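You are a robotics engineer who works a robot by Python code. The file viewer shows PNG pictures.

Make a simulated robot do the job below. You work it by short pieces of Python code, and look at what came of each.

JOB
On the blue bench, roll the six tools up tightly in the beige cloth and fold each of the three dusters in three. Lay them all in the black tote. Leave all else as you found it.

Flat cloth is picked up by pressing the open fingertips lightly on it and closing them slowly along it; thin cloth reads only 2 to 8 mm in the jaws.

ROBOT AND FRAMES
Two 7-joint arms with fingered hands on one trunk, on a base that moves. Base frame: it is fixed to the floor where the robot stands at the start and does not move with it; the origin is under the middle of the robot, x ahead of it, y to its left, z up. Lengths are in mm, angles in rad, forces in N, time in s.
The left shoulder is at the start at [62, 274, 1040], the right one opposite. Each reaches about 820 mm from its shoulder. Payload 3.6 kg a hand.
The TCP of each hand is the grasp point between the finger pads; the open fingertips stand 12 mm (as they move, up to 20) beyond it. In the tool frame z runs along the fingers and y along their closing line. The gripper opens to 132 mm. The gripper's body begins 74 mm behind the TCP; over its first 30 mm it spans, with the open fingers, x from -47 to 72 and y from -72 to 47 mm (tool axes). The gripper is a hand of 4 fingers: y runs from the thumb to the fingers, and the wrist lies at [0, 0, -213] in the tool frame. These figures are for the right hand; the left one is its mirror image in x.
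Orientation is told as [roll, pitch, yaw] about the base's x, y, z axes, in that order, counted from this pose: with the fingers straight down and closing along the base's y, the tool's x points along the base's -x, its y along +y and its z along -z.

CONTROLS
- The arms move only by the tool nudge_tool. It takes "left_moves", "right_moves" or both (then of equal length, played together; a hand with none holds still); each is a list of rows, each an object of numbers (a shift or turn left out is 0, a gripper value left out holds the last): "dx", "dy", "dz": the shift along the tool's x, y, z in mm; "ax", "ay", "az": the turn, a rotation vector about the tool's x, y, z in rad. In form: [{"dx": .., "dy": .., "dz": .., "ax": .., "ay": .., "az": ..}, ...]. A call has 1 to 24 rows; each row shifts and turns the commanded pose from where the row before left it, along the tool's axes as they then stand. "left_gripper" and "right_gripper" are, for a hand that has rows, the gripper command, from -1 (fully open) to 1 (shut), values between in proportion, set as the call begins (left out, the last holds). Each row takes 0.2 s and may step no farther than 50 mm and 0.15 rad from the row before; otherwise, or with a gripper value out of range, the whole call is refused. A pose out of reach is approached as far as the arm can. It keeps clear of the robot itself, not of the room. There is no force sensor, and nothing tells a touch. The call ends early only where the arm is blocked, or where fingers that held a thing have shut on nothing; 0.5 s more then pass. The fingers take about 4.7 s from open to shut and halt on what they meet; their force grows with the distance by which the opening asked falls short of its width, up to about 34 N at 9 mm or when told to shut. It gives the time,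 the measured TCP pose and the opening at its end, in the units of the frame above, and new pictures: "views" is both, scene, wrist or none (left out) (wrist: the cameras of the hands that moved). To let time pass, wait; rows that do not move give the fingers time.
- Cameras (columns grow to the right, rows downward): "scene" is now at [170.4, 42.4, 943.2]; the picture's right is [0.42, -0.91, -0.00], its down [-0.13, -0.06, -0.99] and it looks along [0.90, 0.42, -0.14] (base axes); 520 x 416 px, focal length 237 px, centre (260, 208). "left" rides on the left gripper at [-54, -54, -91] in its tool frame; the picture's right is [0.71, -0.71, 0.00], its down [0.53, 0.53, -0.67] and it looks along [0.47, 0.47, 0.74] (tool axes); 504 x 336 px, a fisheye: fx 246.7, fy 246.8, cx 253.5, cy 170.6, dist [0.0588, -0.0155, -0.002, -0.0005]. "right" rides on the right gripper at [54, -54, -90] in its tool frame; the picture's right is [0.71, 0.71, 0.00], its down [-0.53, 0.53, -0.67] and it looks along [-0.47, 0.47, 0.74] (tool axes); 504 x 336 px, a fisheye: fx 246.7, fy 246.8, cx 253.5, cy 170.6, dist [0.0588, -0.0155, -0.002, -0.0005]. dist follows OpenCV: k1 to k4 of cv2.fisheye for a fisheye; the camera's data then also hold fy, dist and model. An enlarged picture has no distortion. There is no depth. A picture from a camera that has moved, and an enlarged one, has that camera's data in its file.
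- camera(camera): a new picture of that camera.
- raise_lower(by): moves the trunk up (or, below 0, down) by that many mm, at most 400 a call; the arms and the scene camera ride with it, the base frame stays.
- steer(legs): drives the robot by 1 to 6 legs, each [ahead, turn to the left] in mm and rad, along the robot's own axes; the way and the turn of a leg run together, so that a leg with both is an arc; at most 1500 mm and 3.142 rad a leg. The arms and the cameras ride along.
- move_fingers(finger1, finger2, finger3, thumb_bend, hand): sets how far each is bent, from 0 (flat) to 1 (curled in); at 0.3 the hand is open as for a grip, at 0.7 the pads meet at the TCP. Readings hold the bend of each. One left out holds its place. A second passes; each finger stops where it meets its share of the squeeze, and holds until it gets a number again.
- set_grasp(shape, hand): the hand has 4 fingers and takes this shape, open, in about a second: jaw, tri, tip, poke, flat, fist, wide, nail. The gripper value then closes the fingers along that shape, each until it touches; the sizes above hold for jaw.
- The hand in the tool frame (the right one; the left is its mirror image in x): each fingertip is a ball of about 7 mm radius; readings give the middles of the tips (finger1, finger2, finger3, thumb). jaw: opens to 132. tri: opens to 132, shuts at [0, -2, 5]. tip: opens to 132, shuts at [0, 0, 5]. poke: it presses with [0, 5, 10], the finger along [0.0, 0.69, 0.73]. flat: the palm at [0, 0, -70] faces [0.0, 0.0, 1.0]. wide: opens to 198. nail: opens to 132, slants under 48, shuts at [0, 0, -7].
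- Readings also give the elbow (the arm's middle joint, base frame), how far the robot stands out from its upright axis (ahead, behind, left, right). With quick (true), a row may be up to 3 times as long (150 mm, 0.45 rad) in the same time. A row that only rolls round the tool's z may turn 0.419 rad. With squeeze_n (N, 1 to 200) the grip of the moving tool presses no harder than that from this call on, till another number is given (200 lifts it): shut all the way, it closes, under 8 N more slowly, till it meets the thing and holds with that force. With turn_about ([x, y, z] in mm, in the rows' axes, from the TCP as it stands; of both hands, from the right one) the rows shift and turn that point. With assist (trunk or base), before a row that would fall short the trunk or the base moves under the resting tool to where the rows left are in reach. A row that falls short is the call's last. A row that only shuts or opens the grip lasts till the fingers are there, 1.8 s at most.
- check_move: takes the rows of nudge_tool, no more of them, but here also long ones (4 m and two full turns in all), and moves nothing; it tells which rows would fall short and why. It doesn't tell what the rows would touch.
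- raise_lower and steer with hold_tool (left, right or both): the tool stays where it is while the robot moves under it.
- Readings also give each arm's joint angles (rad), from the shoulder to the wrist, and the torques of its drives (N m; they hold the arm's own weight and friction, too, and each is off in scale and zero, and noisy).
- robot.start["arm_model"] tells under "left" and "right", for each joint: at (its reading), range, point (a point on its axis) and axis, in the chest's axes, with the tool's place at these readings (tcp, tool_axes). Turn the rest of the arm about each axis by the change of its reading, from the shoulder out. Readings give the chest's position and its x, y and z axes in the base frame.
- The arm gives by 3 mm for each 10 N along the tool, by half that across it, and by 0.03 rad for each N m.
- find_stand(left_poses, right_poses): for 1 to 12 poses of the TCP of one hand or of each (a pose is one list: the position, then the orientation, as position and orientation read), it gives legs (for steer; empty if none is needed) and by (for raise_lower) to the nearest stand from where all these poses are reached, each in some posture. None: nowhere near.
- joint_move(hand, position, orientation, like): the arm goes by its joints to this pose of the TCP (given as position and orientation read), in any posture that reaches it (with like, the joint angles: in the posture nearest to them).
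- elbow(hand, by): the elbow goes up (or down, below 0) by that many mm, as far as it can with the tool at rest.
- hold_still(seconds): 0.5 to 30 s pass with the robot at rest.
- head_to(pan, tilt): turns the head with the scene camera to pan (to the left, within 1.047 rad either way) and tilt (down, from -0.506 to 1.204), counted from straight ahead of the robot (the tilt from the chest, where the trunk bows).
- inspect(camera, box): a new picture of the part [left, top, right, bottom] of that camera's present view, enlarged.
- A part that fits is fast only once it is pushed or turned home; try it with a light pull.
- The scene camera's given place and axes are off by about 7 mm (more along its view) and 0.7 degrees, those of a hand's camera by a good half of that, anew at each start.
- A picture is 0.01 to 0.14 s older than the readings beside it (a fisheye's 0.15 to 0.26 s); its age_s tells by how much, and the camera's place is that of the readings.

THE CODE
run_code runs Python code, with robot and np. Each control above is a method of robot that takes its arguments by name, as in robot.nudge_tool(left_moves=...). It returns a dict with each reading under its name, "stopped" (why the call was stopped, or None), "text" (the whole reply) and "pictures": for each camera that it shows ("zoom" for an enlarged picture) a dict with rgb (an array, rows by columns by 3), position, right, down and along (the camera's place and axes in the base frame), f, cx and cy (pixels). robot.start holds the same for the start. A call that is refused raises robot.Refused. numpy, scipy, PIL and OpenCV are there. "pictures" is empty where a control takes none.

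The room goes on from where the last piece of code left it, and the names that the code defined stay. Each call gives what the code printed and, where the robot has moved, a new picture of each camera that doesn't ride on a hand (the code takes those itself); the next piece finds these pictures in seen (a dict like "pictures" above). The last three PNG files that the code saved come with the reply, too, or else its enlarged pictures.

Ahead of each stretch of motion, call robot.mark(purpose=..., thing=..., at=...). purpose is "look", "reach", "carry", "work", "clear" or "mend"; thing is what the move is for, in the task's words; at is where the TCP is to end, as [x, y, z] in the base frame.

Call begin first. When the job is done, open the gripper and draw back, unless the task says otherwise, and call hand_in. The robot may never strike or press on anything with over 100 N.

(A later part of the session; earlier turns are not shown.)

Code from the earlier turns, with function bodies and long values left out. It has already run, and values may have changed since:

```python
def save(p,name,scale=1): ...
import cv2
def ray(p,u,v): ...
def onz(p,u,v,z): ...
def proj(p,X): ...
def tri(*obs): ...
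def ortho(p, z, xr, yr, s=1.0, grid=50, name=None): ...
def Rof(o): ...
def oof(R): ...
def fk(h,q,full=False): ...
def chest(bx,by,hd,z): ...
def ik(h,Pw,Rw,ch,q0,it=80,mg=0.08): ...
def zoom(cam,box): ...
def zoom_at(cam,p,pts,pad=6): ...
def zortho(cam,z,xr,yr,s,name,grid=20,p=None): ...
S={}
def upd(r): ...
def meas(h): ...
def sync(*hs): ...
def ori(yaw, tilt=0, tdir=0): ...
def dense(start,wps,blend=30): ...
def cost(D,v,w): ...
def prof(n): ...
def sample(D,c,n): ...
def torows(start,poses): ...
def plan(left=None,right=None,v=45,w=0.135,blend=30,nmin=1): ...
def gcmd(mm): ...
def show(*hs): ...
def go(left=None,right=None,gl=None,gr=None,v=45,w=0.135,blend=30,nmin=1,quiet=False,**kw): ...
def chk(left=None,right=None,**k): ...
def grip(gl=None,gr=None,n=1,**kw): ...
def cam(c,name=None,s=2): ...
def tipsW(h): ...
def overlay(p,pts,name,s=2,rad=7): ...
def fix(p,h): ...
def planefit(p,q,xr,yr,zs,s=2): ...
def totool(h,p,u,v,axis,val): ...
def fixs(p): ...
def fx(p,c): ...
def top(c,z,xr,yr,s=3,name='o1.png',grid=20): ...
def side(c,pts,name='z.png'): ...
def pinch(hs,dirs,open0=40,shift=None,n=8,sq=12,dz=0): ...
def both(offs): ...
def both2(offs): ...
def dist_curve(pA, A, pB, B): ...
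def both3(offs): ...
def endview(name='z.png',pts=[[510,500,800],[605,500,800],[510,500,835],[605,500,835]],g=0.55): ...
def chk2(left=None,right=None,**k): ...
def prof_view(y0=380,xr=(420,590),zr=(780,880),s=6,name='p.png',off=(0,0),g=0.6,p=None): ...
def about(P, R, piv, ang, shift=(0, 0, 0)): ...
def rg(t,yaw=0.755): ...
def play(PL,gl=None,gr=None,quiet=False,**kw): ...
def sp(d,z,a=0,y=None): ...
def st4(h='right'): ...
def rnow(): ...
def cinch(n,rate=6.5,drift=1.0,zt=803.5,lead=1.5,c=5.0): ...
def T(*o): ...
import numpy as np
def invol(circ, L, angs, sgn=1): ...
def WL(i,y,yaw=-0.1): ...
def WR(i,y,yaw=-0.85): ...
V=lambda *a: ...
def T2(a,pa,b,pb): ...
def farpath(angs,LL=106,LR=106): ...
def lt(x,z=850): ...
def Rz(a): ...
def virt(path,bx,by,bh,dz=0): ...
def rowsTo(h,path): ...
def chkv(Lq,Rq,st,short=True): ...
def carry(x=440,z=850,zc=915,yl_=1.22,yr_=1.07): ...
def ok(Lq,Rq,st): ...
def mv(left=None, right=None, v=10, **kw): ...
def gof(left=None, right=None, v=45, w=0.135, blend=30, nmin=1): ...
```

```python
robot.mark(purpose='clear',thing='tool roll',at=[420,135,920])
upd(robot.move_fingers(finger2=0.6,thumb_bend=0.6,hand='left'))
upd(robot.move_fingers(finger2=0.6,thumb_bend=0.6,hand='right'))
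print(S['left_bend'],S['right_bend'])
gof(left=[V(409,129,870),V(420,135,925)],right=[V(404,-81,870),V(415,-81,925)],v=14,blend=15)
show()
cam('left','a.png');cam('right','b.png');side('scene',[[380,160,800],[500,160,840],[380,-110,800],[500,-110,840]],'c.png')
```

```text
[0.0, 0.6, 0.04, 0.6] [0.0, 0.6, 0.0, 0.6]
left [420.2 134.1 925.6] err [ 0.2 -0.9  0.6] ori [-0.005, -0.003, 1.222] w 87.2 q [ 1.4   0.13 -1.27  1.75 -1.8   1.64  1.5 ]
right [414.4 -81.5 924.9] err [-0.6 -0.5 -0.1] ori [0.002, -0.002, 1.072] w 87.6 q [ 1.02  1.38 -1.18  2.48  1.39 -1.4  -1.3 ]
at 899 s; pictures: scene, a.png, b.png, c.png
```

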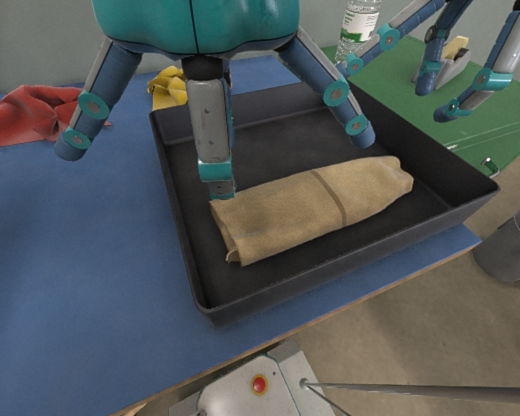

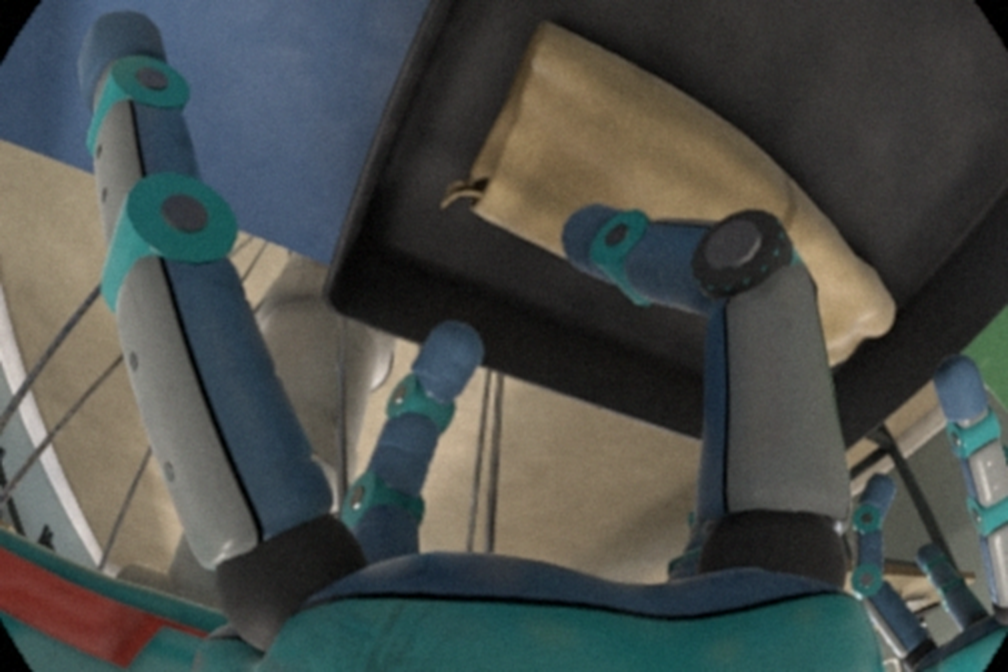

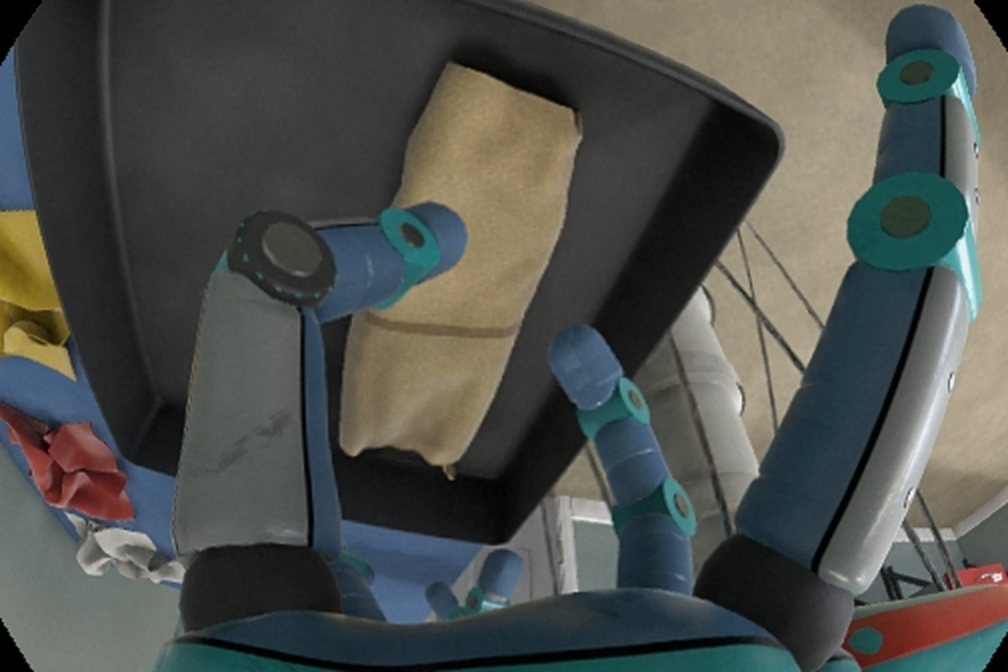

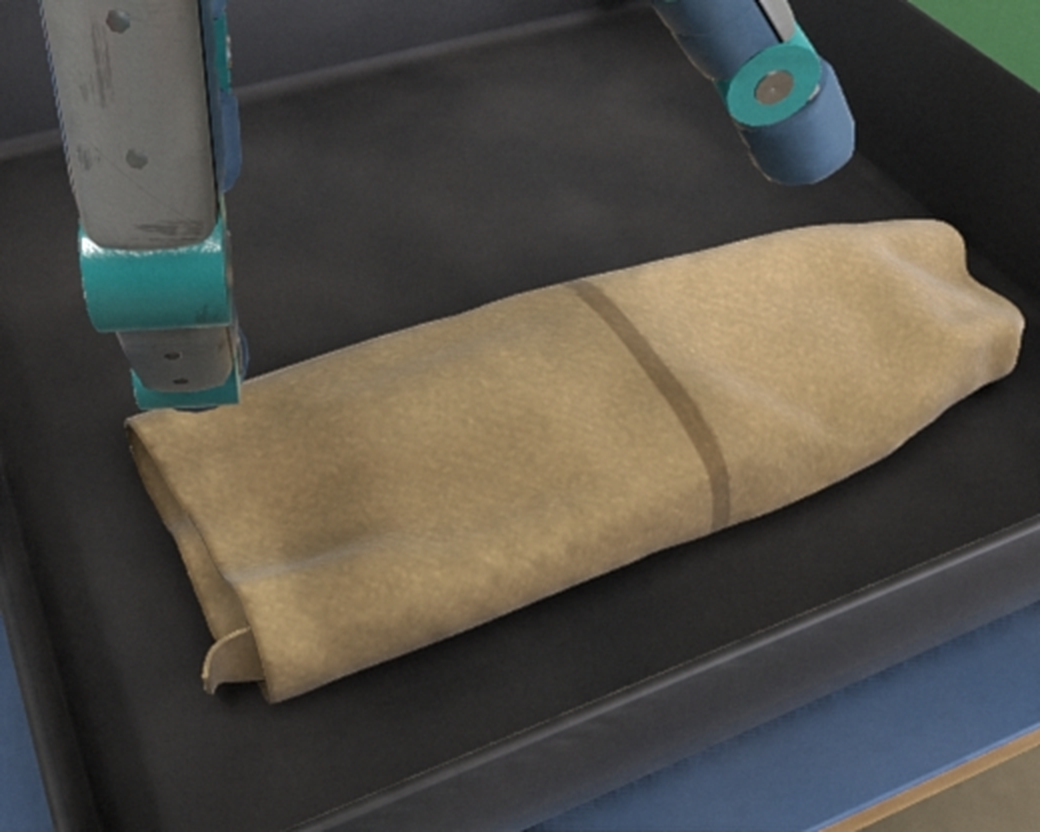

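```python
top('right',812,(340,540),(-140,180),3,'a.png',20)
top('scene',815,(340,540),(-140,180),3,'b.png',20)
top('left',815,(340,540),(-140,180),3,'c.png',20)
```

```text
at 899 s; pictures: a.png, b.png, c.png
```

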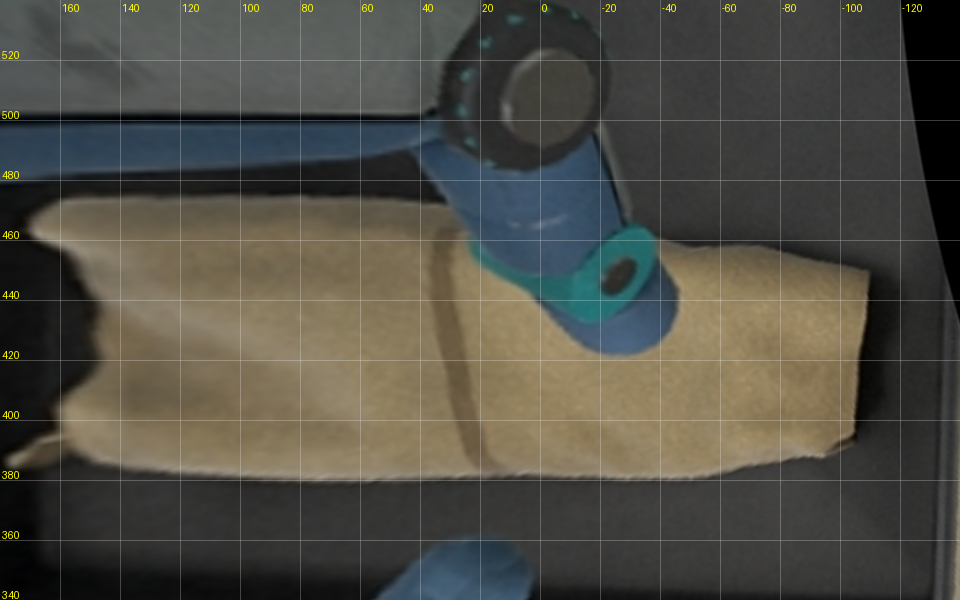

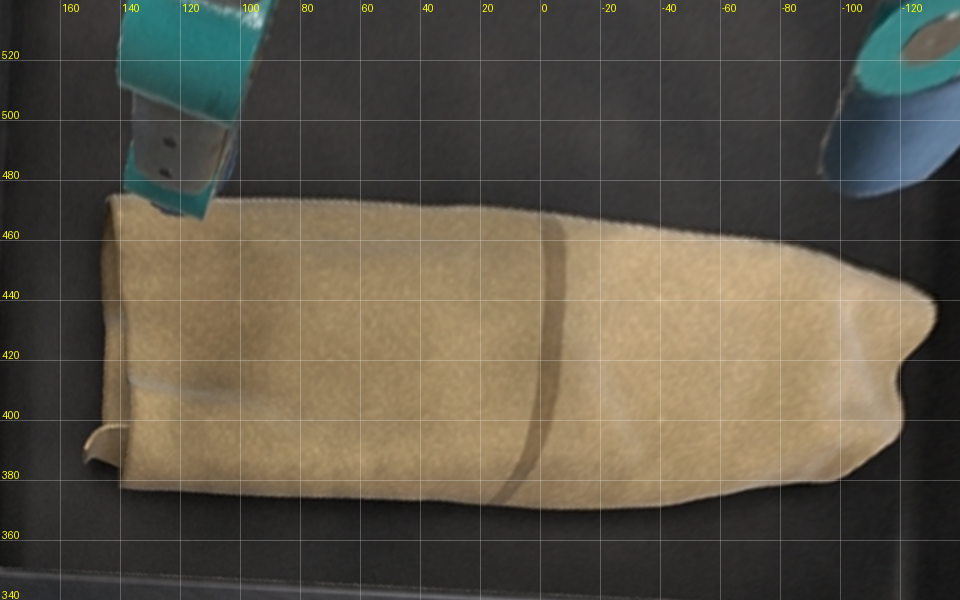

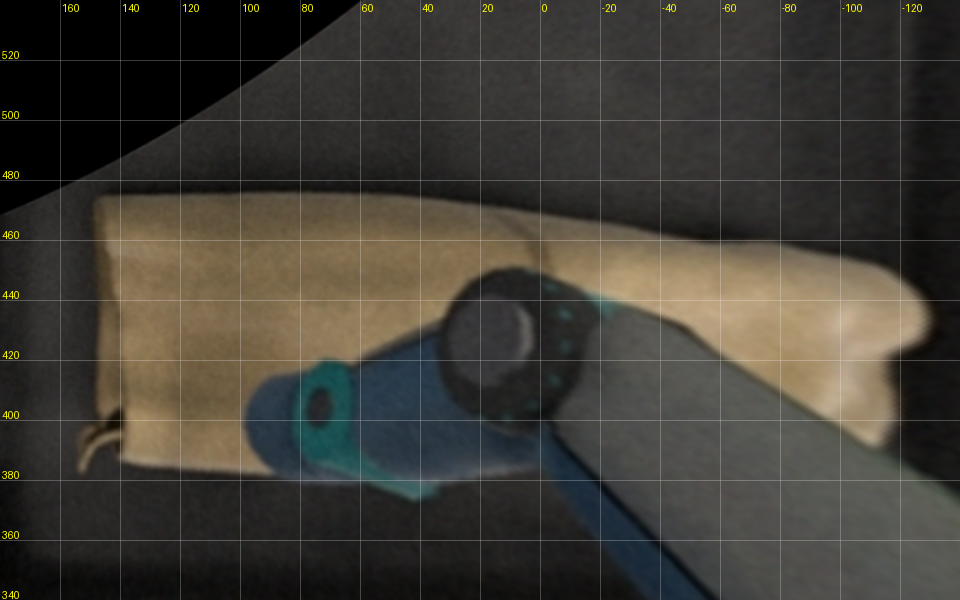

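```python
pr=fix(cam('right'),'right'); pl=fix(cam('left'),'left')
pts=[[x,y,820] for x in (370,490) for y in (-40,70)]
zs=side('scene',pts,'a.png'); zr=side('right',pts,'b.png'); zl=side('left',pts,'c.png')
print(zs['position'],zr['position'],zl['position'])
def stripe(q,z,xs):
    ys=np.arange(-25,55,0.5); Y,X=np.meshgrid(ys,xs); W=np.stack([X,Y,np.full_like(X,z)],-1)
    uv=np.nan_to_num(proj(q,W),nan=-10).astype(np.float32)
    im=cv2.remap(cv2.GaussianBlur(q['rgb'],(0,0),2),uv[...,0]-0.5,uv[...,1]-0.5,cv2.INTER_LINEAR).astype(float)
    g=im.sum(-1); from scipy.ndimage import gaussian_filter1d as gf
    d=gf(g,12,axis=1)-gf(g,2,axis=1); d[(im[...,0]<im[...,2]+12)]=-99
    return ys[d.argmax(1)],d.max(1)
xs=np.arange(378,476,6.0)
for z in range(808,850,6):
    a,qa=stripe(zs,z,xs-6); b,qb=stripe(zr,z-4,xs)
    print(z,np.where((qa>10)&(qb>10),b-a,np.nan).round(0))
print(xs)
```

```text
[ 276.5  167.9 1042. ] [ 437.647 -150.785 1017.039] [ 484.725  168.898 1017.62 ]
808 [nan 20. 27. 32. 36. 38. 40. 40. 46. 47. 50. 48. 49. 51. 49. nan nan]
814 [nan 12. 19. 23. 26. 29. 33. 33. 35. 36. 39. 38. 41. 40. 40. nan nan]
820 [nan  0. 10. 14. 18. 20. 22. 22. 26. 26. 30. 29. 30. 32. 30. nan nan]
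826 [ nan -10.   2.   7.   9.  11.  14.  14.  16.  17.  20.  20.  20.  21.
  48.  nan  nan]
832 [ nan  nan  -8.  -4.   0.   2.   4.   4.   6.   7.  11.   9.  12.  44.
 -28.  nan  nan]
838 [ nan  nan -18. -12. -10.  -6.  -6.  -5.  -4.  -2.   0.   0.   0.  -4.
  nan  nan  nan]
844 [ nan  nan -29. -22. -19. -18. -16. -14. -12. -12.  -9. -12.  nan  nan
  nan  nan  nan]
[378. 384. 390. 396. 402. 408. 414. 420. 426. 432. 438. 444. 450. 456.
 462. 468. 474.]
at 899 s; pictures: a.png, b.png, c.png
```

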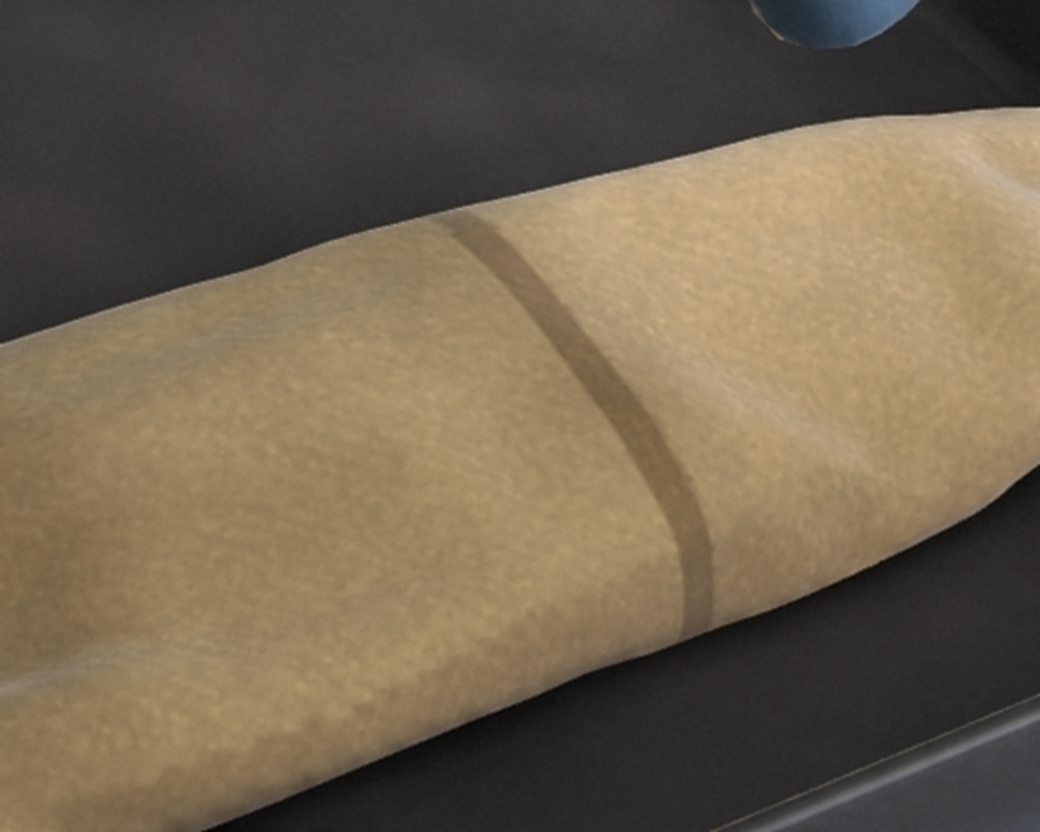

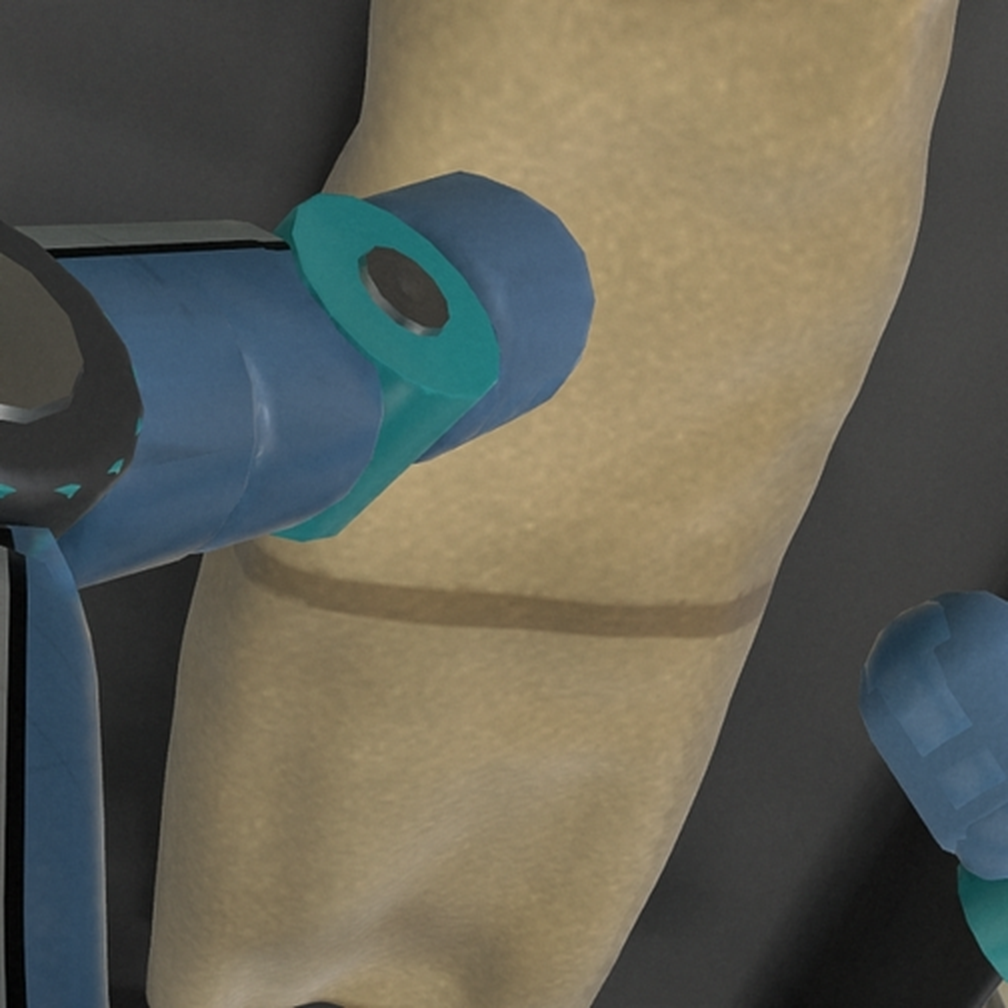

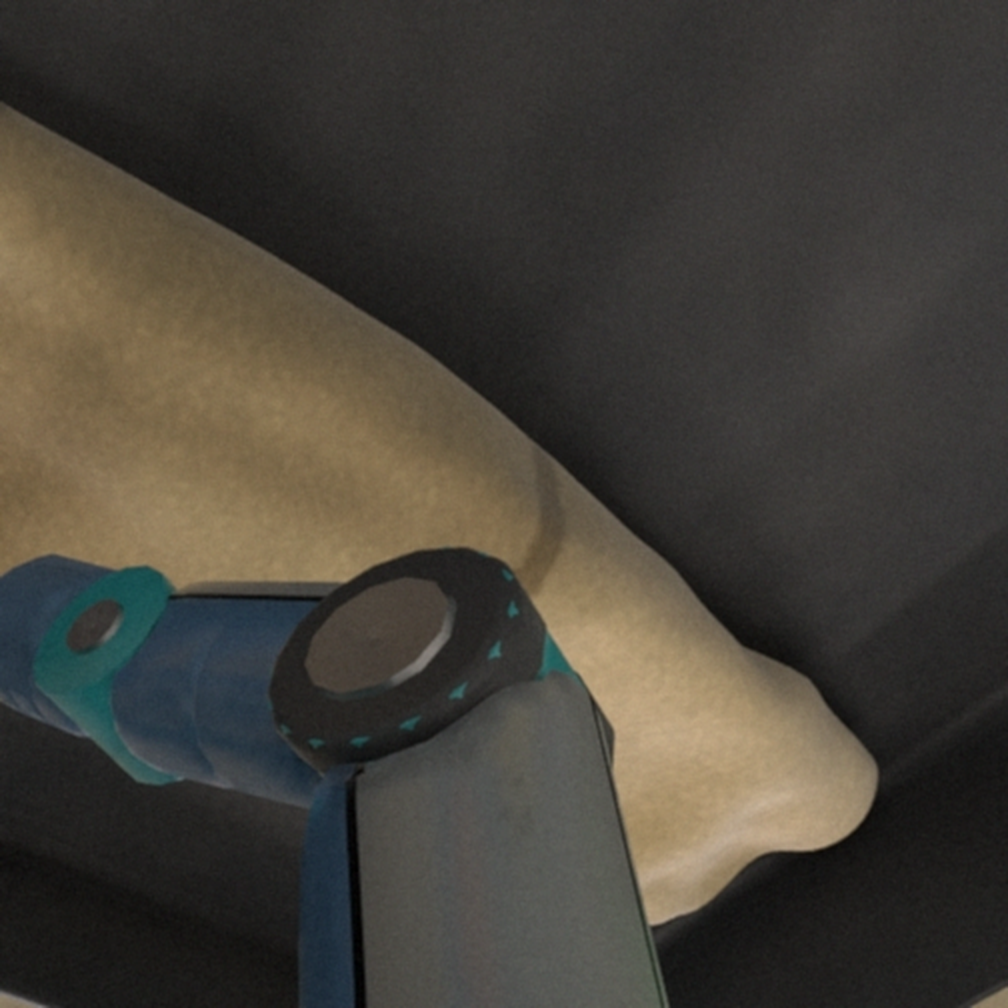

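```python
for yw in (0.785,):
  for t in (0.3,0.38):
    Rk=ori(yw,t,np.pi)
    print(yw,t,chk2(right=[(V(446,20,900),Rk),V(446,20,838),V(375,20,838)]))
Rk=ori(0.785,0.38,np.pi)
tips=np.array([[97,0,-10],[0,97,-10],[-73,0,5],[0,-73,5]])
print((tips@Rk.T).round(0))
print(chk2(left=[V(450,200,960),(V(620,430,960),ori(0.3,0.5,0))]))
print(S['chest'] if 'chest' in S else [k for k in S])
top('right',800,(320,500),(-150,190),2.6,'a.png',10)
top('left',803,(320,500),(-150,190),2.6,'b.png',10)
```

```text
0.785 0.3 every row is in reach
0.785 0.38 every row is in reach
[[-60. -69.  35.]
 [-60.  69.  35.]
 [ 46.  52. -24.]
 [ 46. -52. -24.]]
every row is in reach
['stopped', 'time', 'left_position', 'left_orientation', 'left_gripper_width', 'left_shape', 'left_bend', 'left_fingertips', 'left_joint angles', 'left_joint torques', 'left_elbow', 'right_position', 'right_orientation', 'right_gripper_width', 'right_shape', 'right_bend', 'right_fingertips', 'right_joint angles', 'right_joint torques', 'right_elbow', 'trunk travel left (down, up)', 'robot x, y, heading', 'stands out', 'chest position', 'chest axes', 'head pan, tilt', "left joints allow a turn about the tool's z of", "right joints allow a turn about the tool's z of", 'right hand out of reach, approached as far as the arm can', 'stopped in row 4 (right hand)', 'stopped in leg 1']
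at 899 s; pictures: scene, a.png, b.png
```

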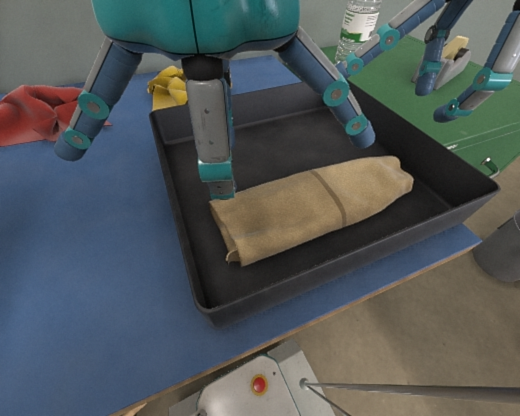

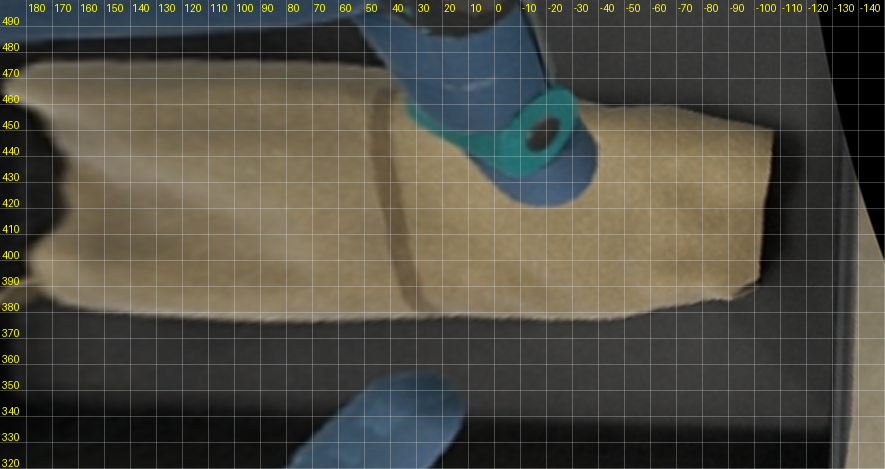

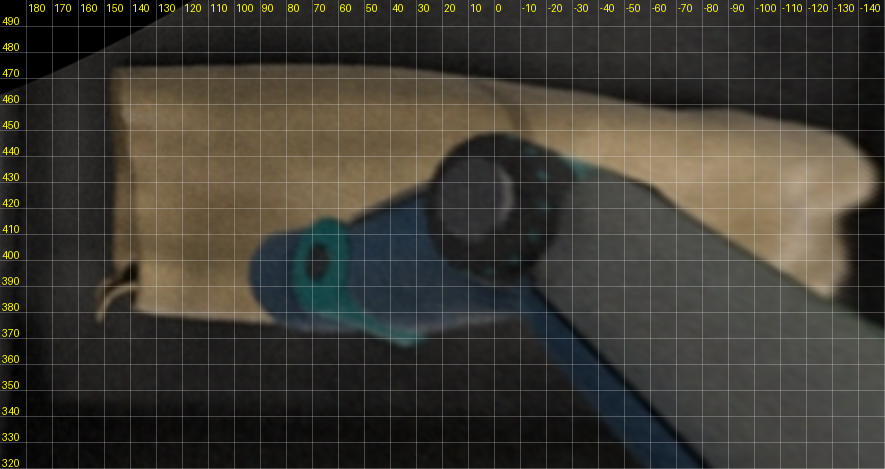

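```python
Rk=ori(0.70,0.38,np.pi-0.085)
robot.mark(purpose='reach',thing='tool roll',at=[441,17,838])
upd(robot.move_fingers(finger1=0,finger2=0,finger3=0.3,thumb_bend=0.3,hand='right'))
go(left=[V(440,220,965),(V(610,430,960),ori(0.3,0.5,0))],right=[(V(443,17,905),Rk)],gl=40,v=40)
print(S['right_bend'],tipsW('right').round(0))
gof(right=[V(441,17,838)],v=16)
print(S['right_bend'],tipsW('right').round(0)); show('right')
cam('right','b.png');side('scene',[[340,160,800],[500,160,840],[340,-110,800],[500,-110,840]],'c.png')
```

```text
left [609.9 429.4 961.1] err [-0.1 -0.6  1.1] ori [-0.162, -0.473, 0.342] w 40.0 q [ 1.28  1.1  -1.31  2.12 -2.15  1.3   0.12]
right [442.2  16.8 905. ] err [-0.8 -0.2  0. ] ori [0.277, 0.27, 0.736] w 108.6 q [ 1.12  0.92 -1.23  2.    1.71 -1.56 -0.98]
[0.0, 0.0, 0.3, 0.1] [[377. -47. 942.]
 [388.  92. 941.]
 [492.  64. 881.]
 [483. -38. 881.]]
[0.0, 0.0, 0.3, 0.1] [[375. -47. 875.]
 [386.  92. 874.]
 [490.  64. 814.]
 [481. -39. 814.]]
right [440.3  16.6 837.6] err [-0.7 -0.4 -0.4] ori [0.276, 0.27, 0.738] w 108.6 q [ 1.02  0.86 -1.3   1.92  1.57 -1.48 -1.04]
at 905 s; pictures: scene, b.png, c.png
```

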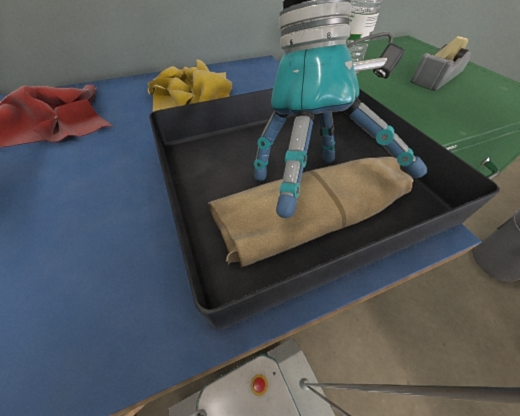

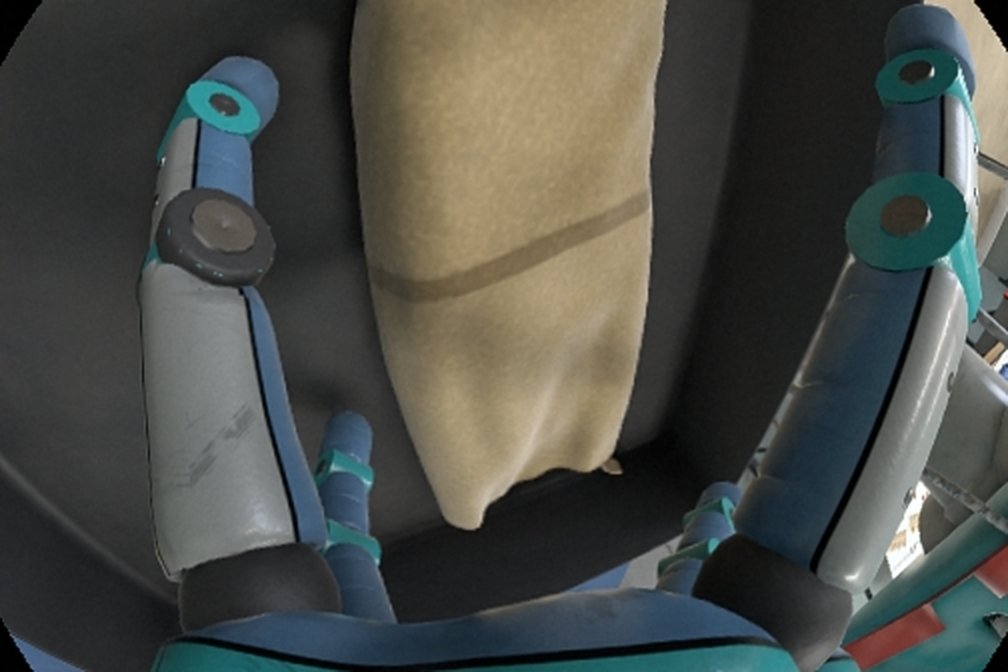

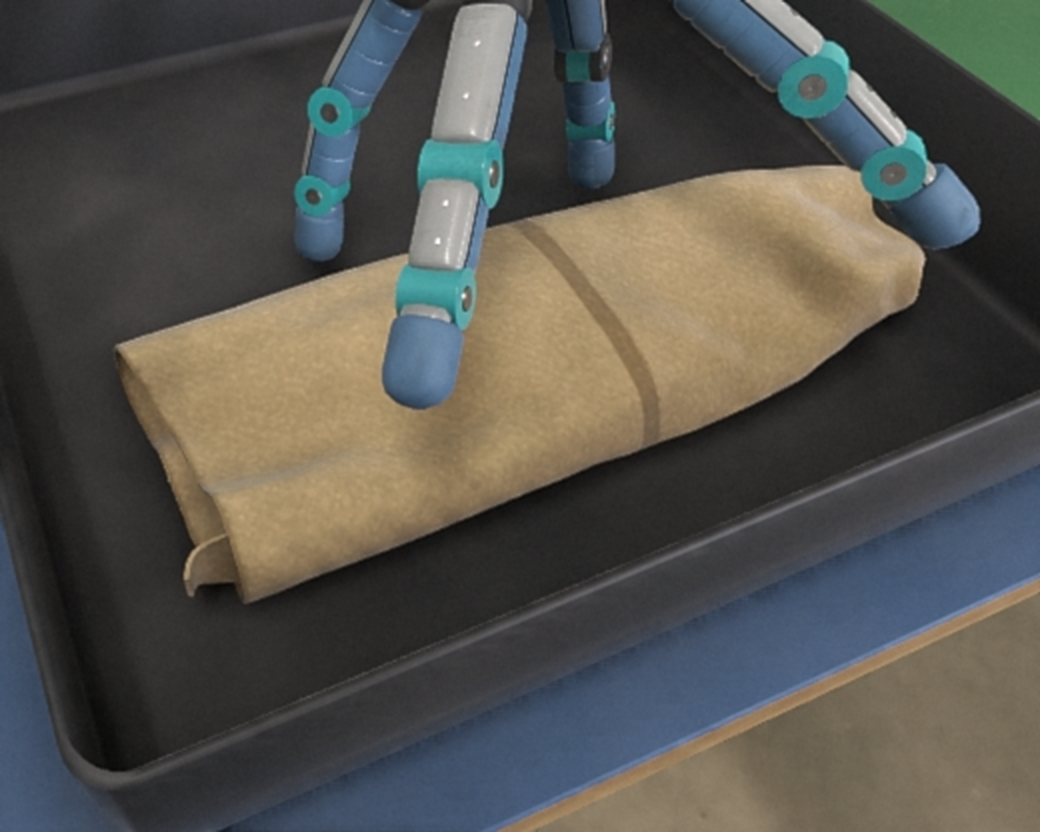

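```python
robot.mark(purpose='work',thing='tool roll',at=[392,21,838])
gof(right=[V(392,21,838)],v=7)
print(S['right_bend'],tipsW('right').round(0)); show('right')
top('right',812,(300,500),(-150,190),2.6,'a.png',10)
cam('right','b.png');side('scene',[[340,160,800],[500,160,840],[340,-110,800],[500,-110,840]],'c.png')
```

```text
[0.0, 0.0, 0.3, 0.09] [[326. -43. 875.]
 [337.  95. 874.]
 [442.  68. 814.]
 [433. -35. 814.]]
right [391.4  20.6 837.8] err [-0.6 -0.4 -0.2] ori [0.277, 0.269, 0.74] w 108.8 q [ 1.    0.88 -1.34  2.09  1.52 -1.44 -0.9 ]
at 907 s; pictures: scene, a.png, b.png, c.png
```

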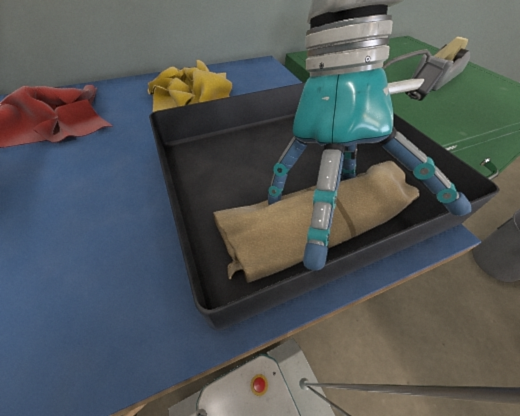

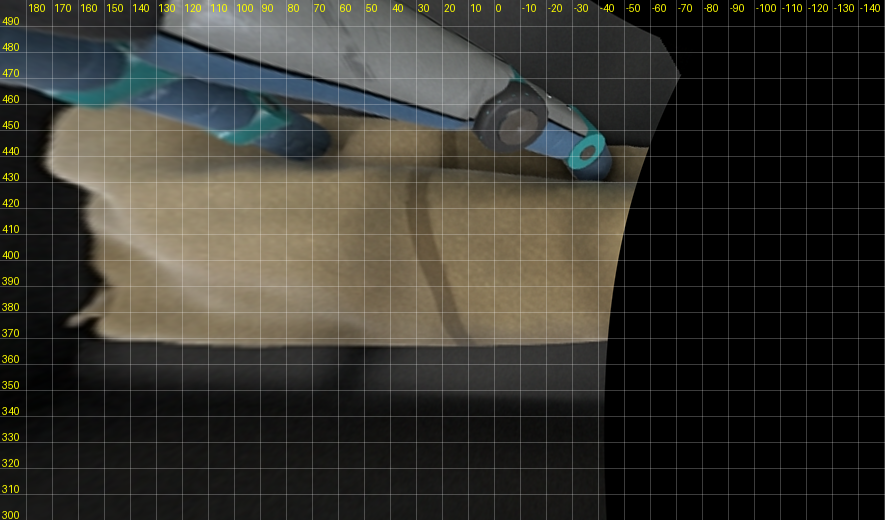

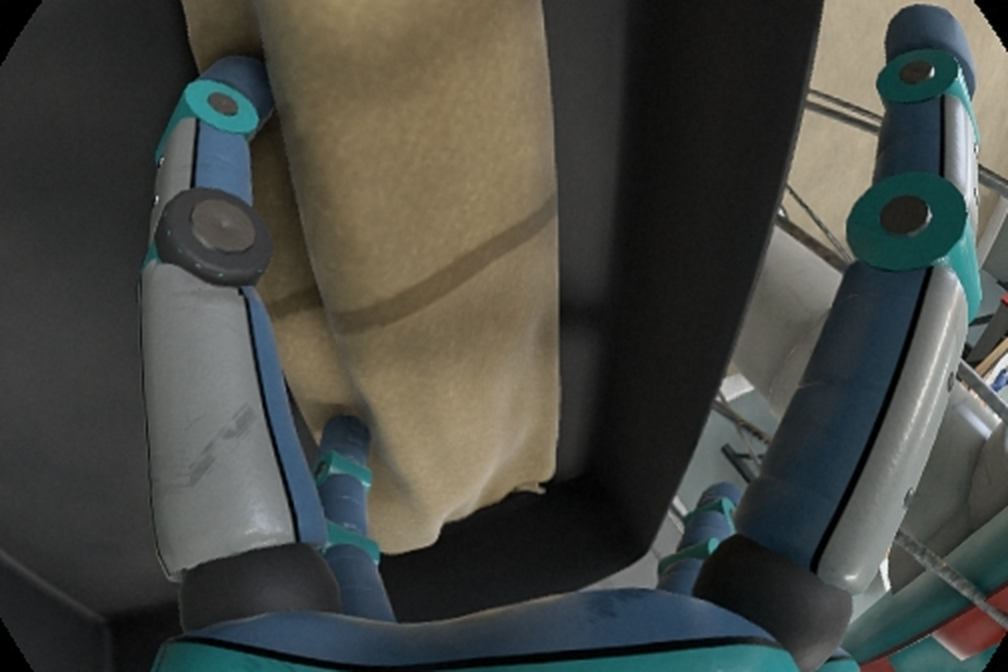

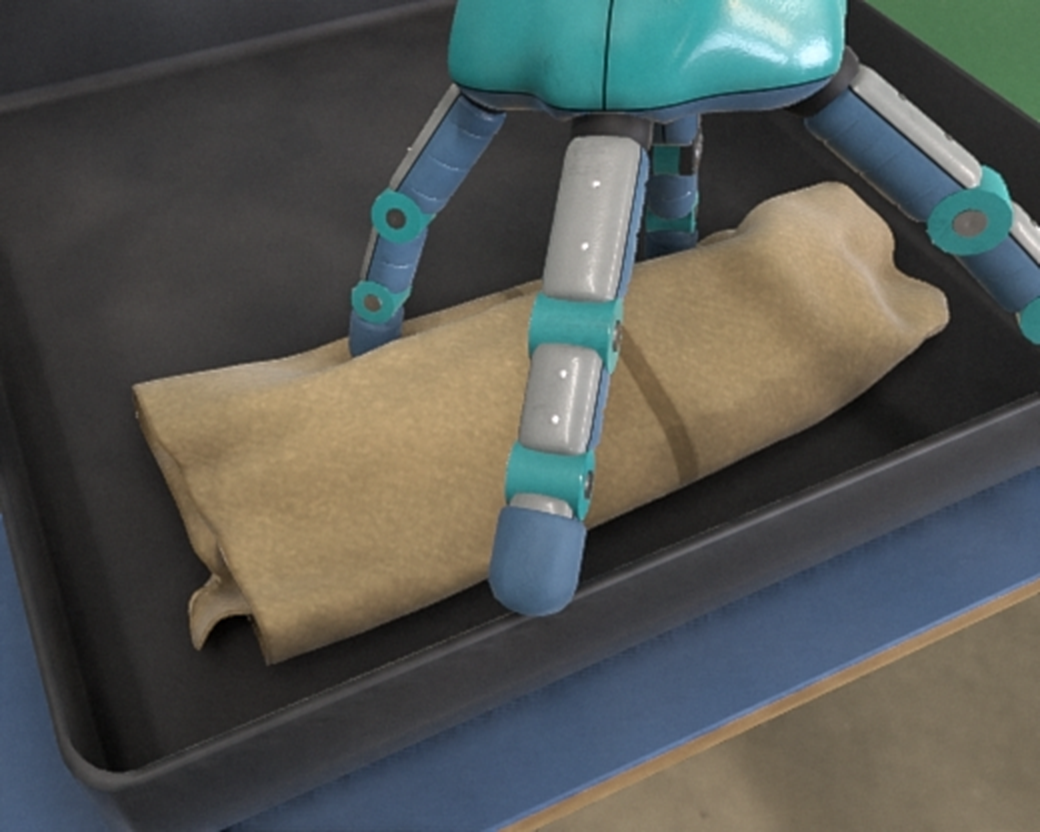

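```python
save(robot.inspect(camera='right',box=[70,0,230,160])['pictures']['zoom'],'a.png',2)
save(robot.inspect(camera='right',box=[120,140,290,300])['pictures']['zoom'],'b.png',2)
side('scene',[[360,160,800],[470,160,840],[360,40,800],[470,40,840]],'c.png')
```

```text
at 907 s; pictures: a.png, b.png, c.png
```

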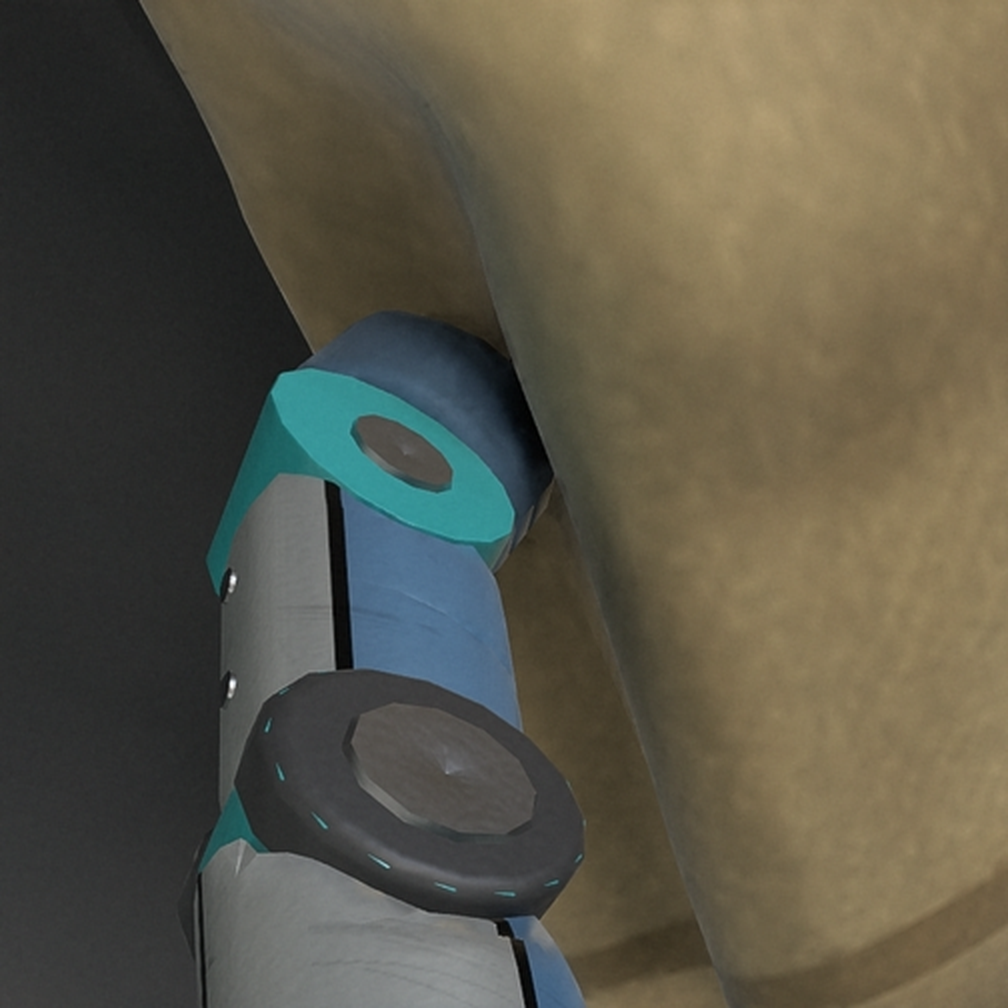

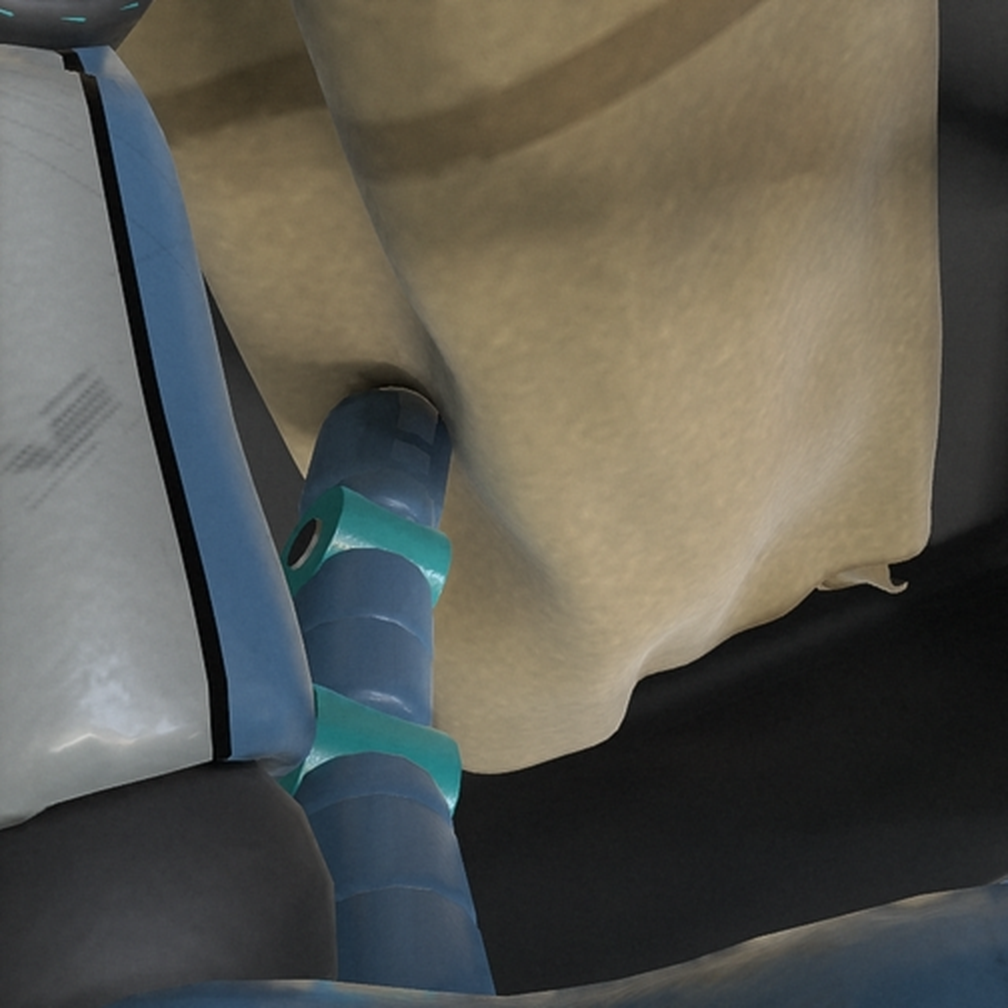

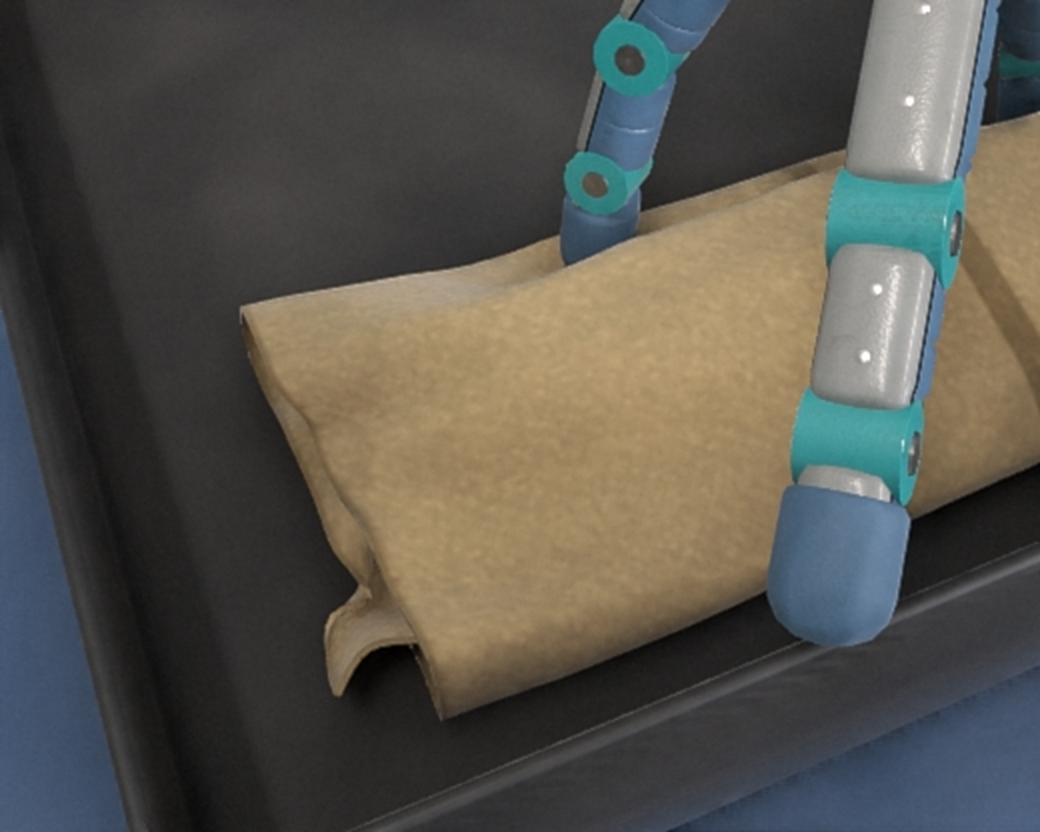

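```python
gof(right=[V(378,22,836.5)],v=5)
print(S['right_bend'],tipsW('right').round(0)); show('right')
top('right',806,(300,500),(-80,190),3.2,'a.png',10)
cam('right','b.png');side('scene',[[340,160,800],[500,160,840],[340,-110,800],[500,-110,840]],'c.png')
import time
```

```text
[0.0, 0.0, 0.3, 0.09] [[312. -42. 874.]
 [322.  97. 873.]
 [427.  69. 813.]
 [418. -33. 813.]]
right [377.   21.9 836.7] err [-1.  -0.1  0.2] ori [0.277, 0.269, 0.74] w 108.8 q [ 0.98  0.89 -1.35  2.14  1.49 -1.44 -0.86]
at 908 s; pictures: scene, a.png, b.png, c.png
```

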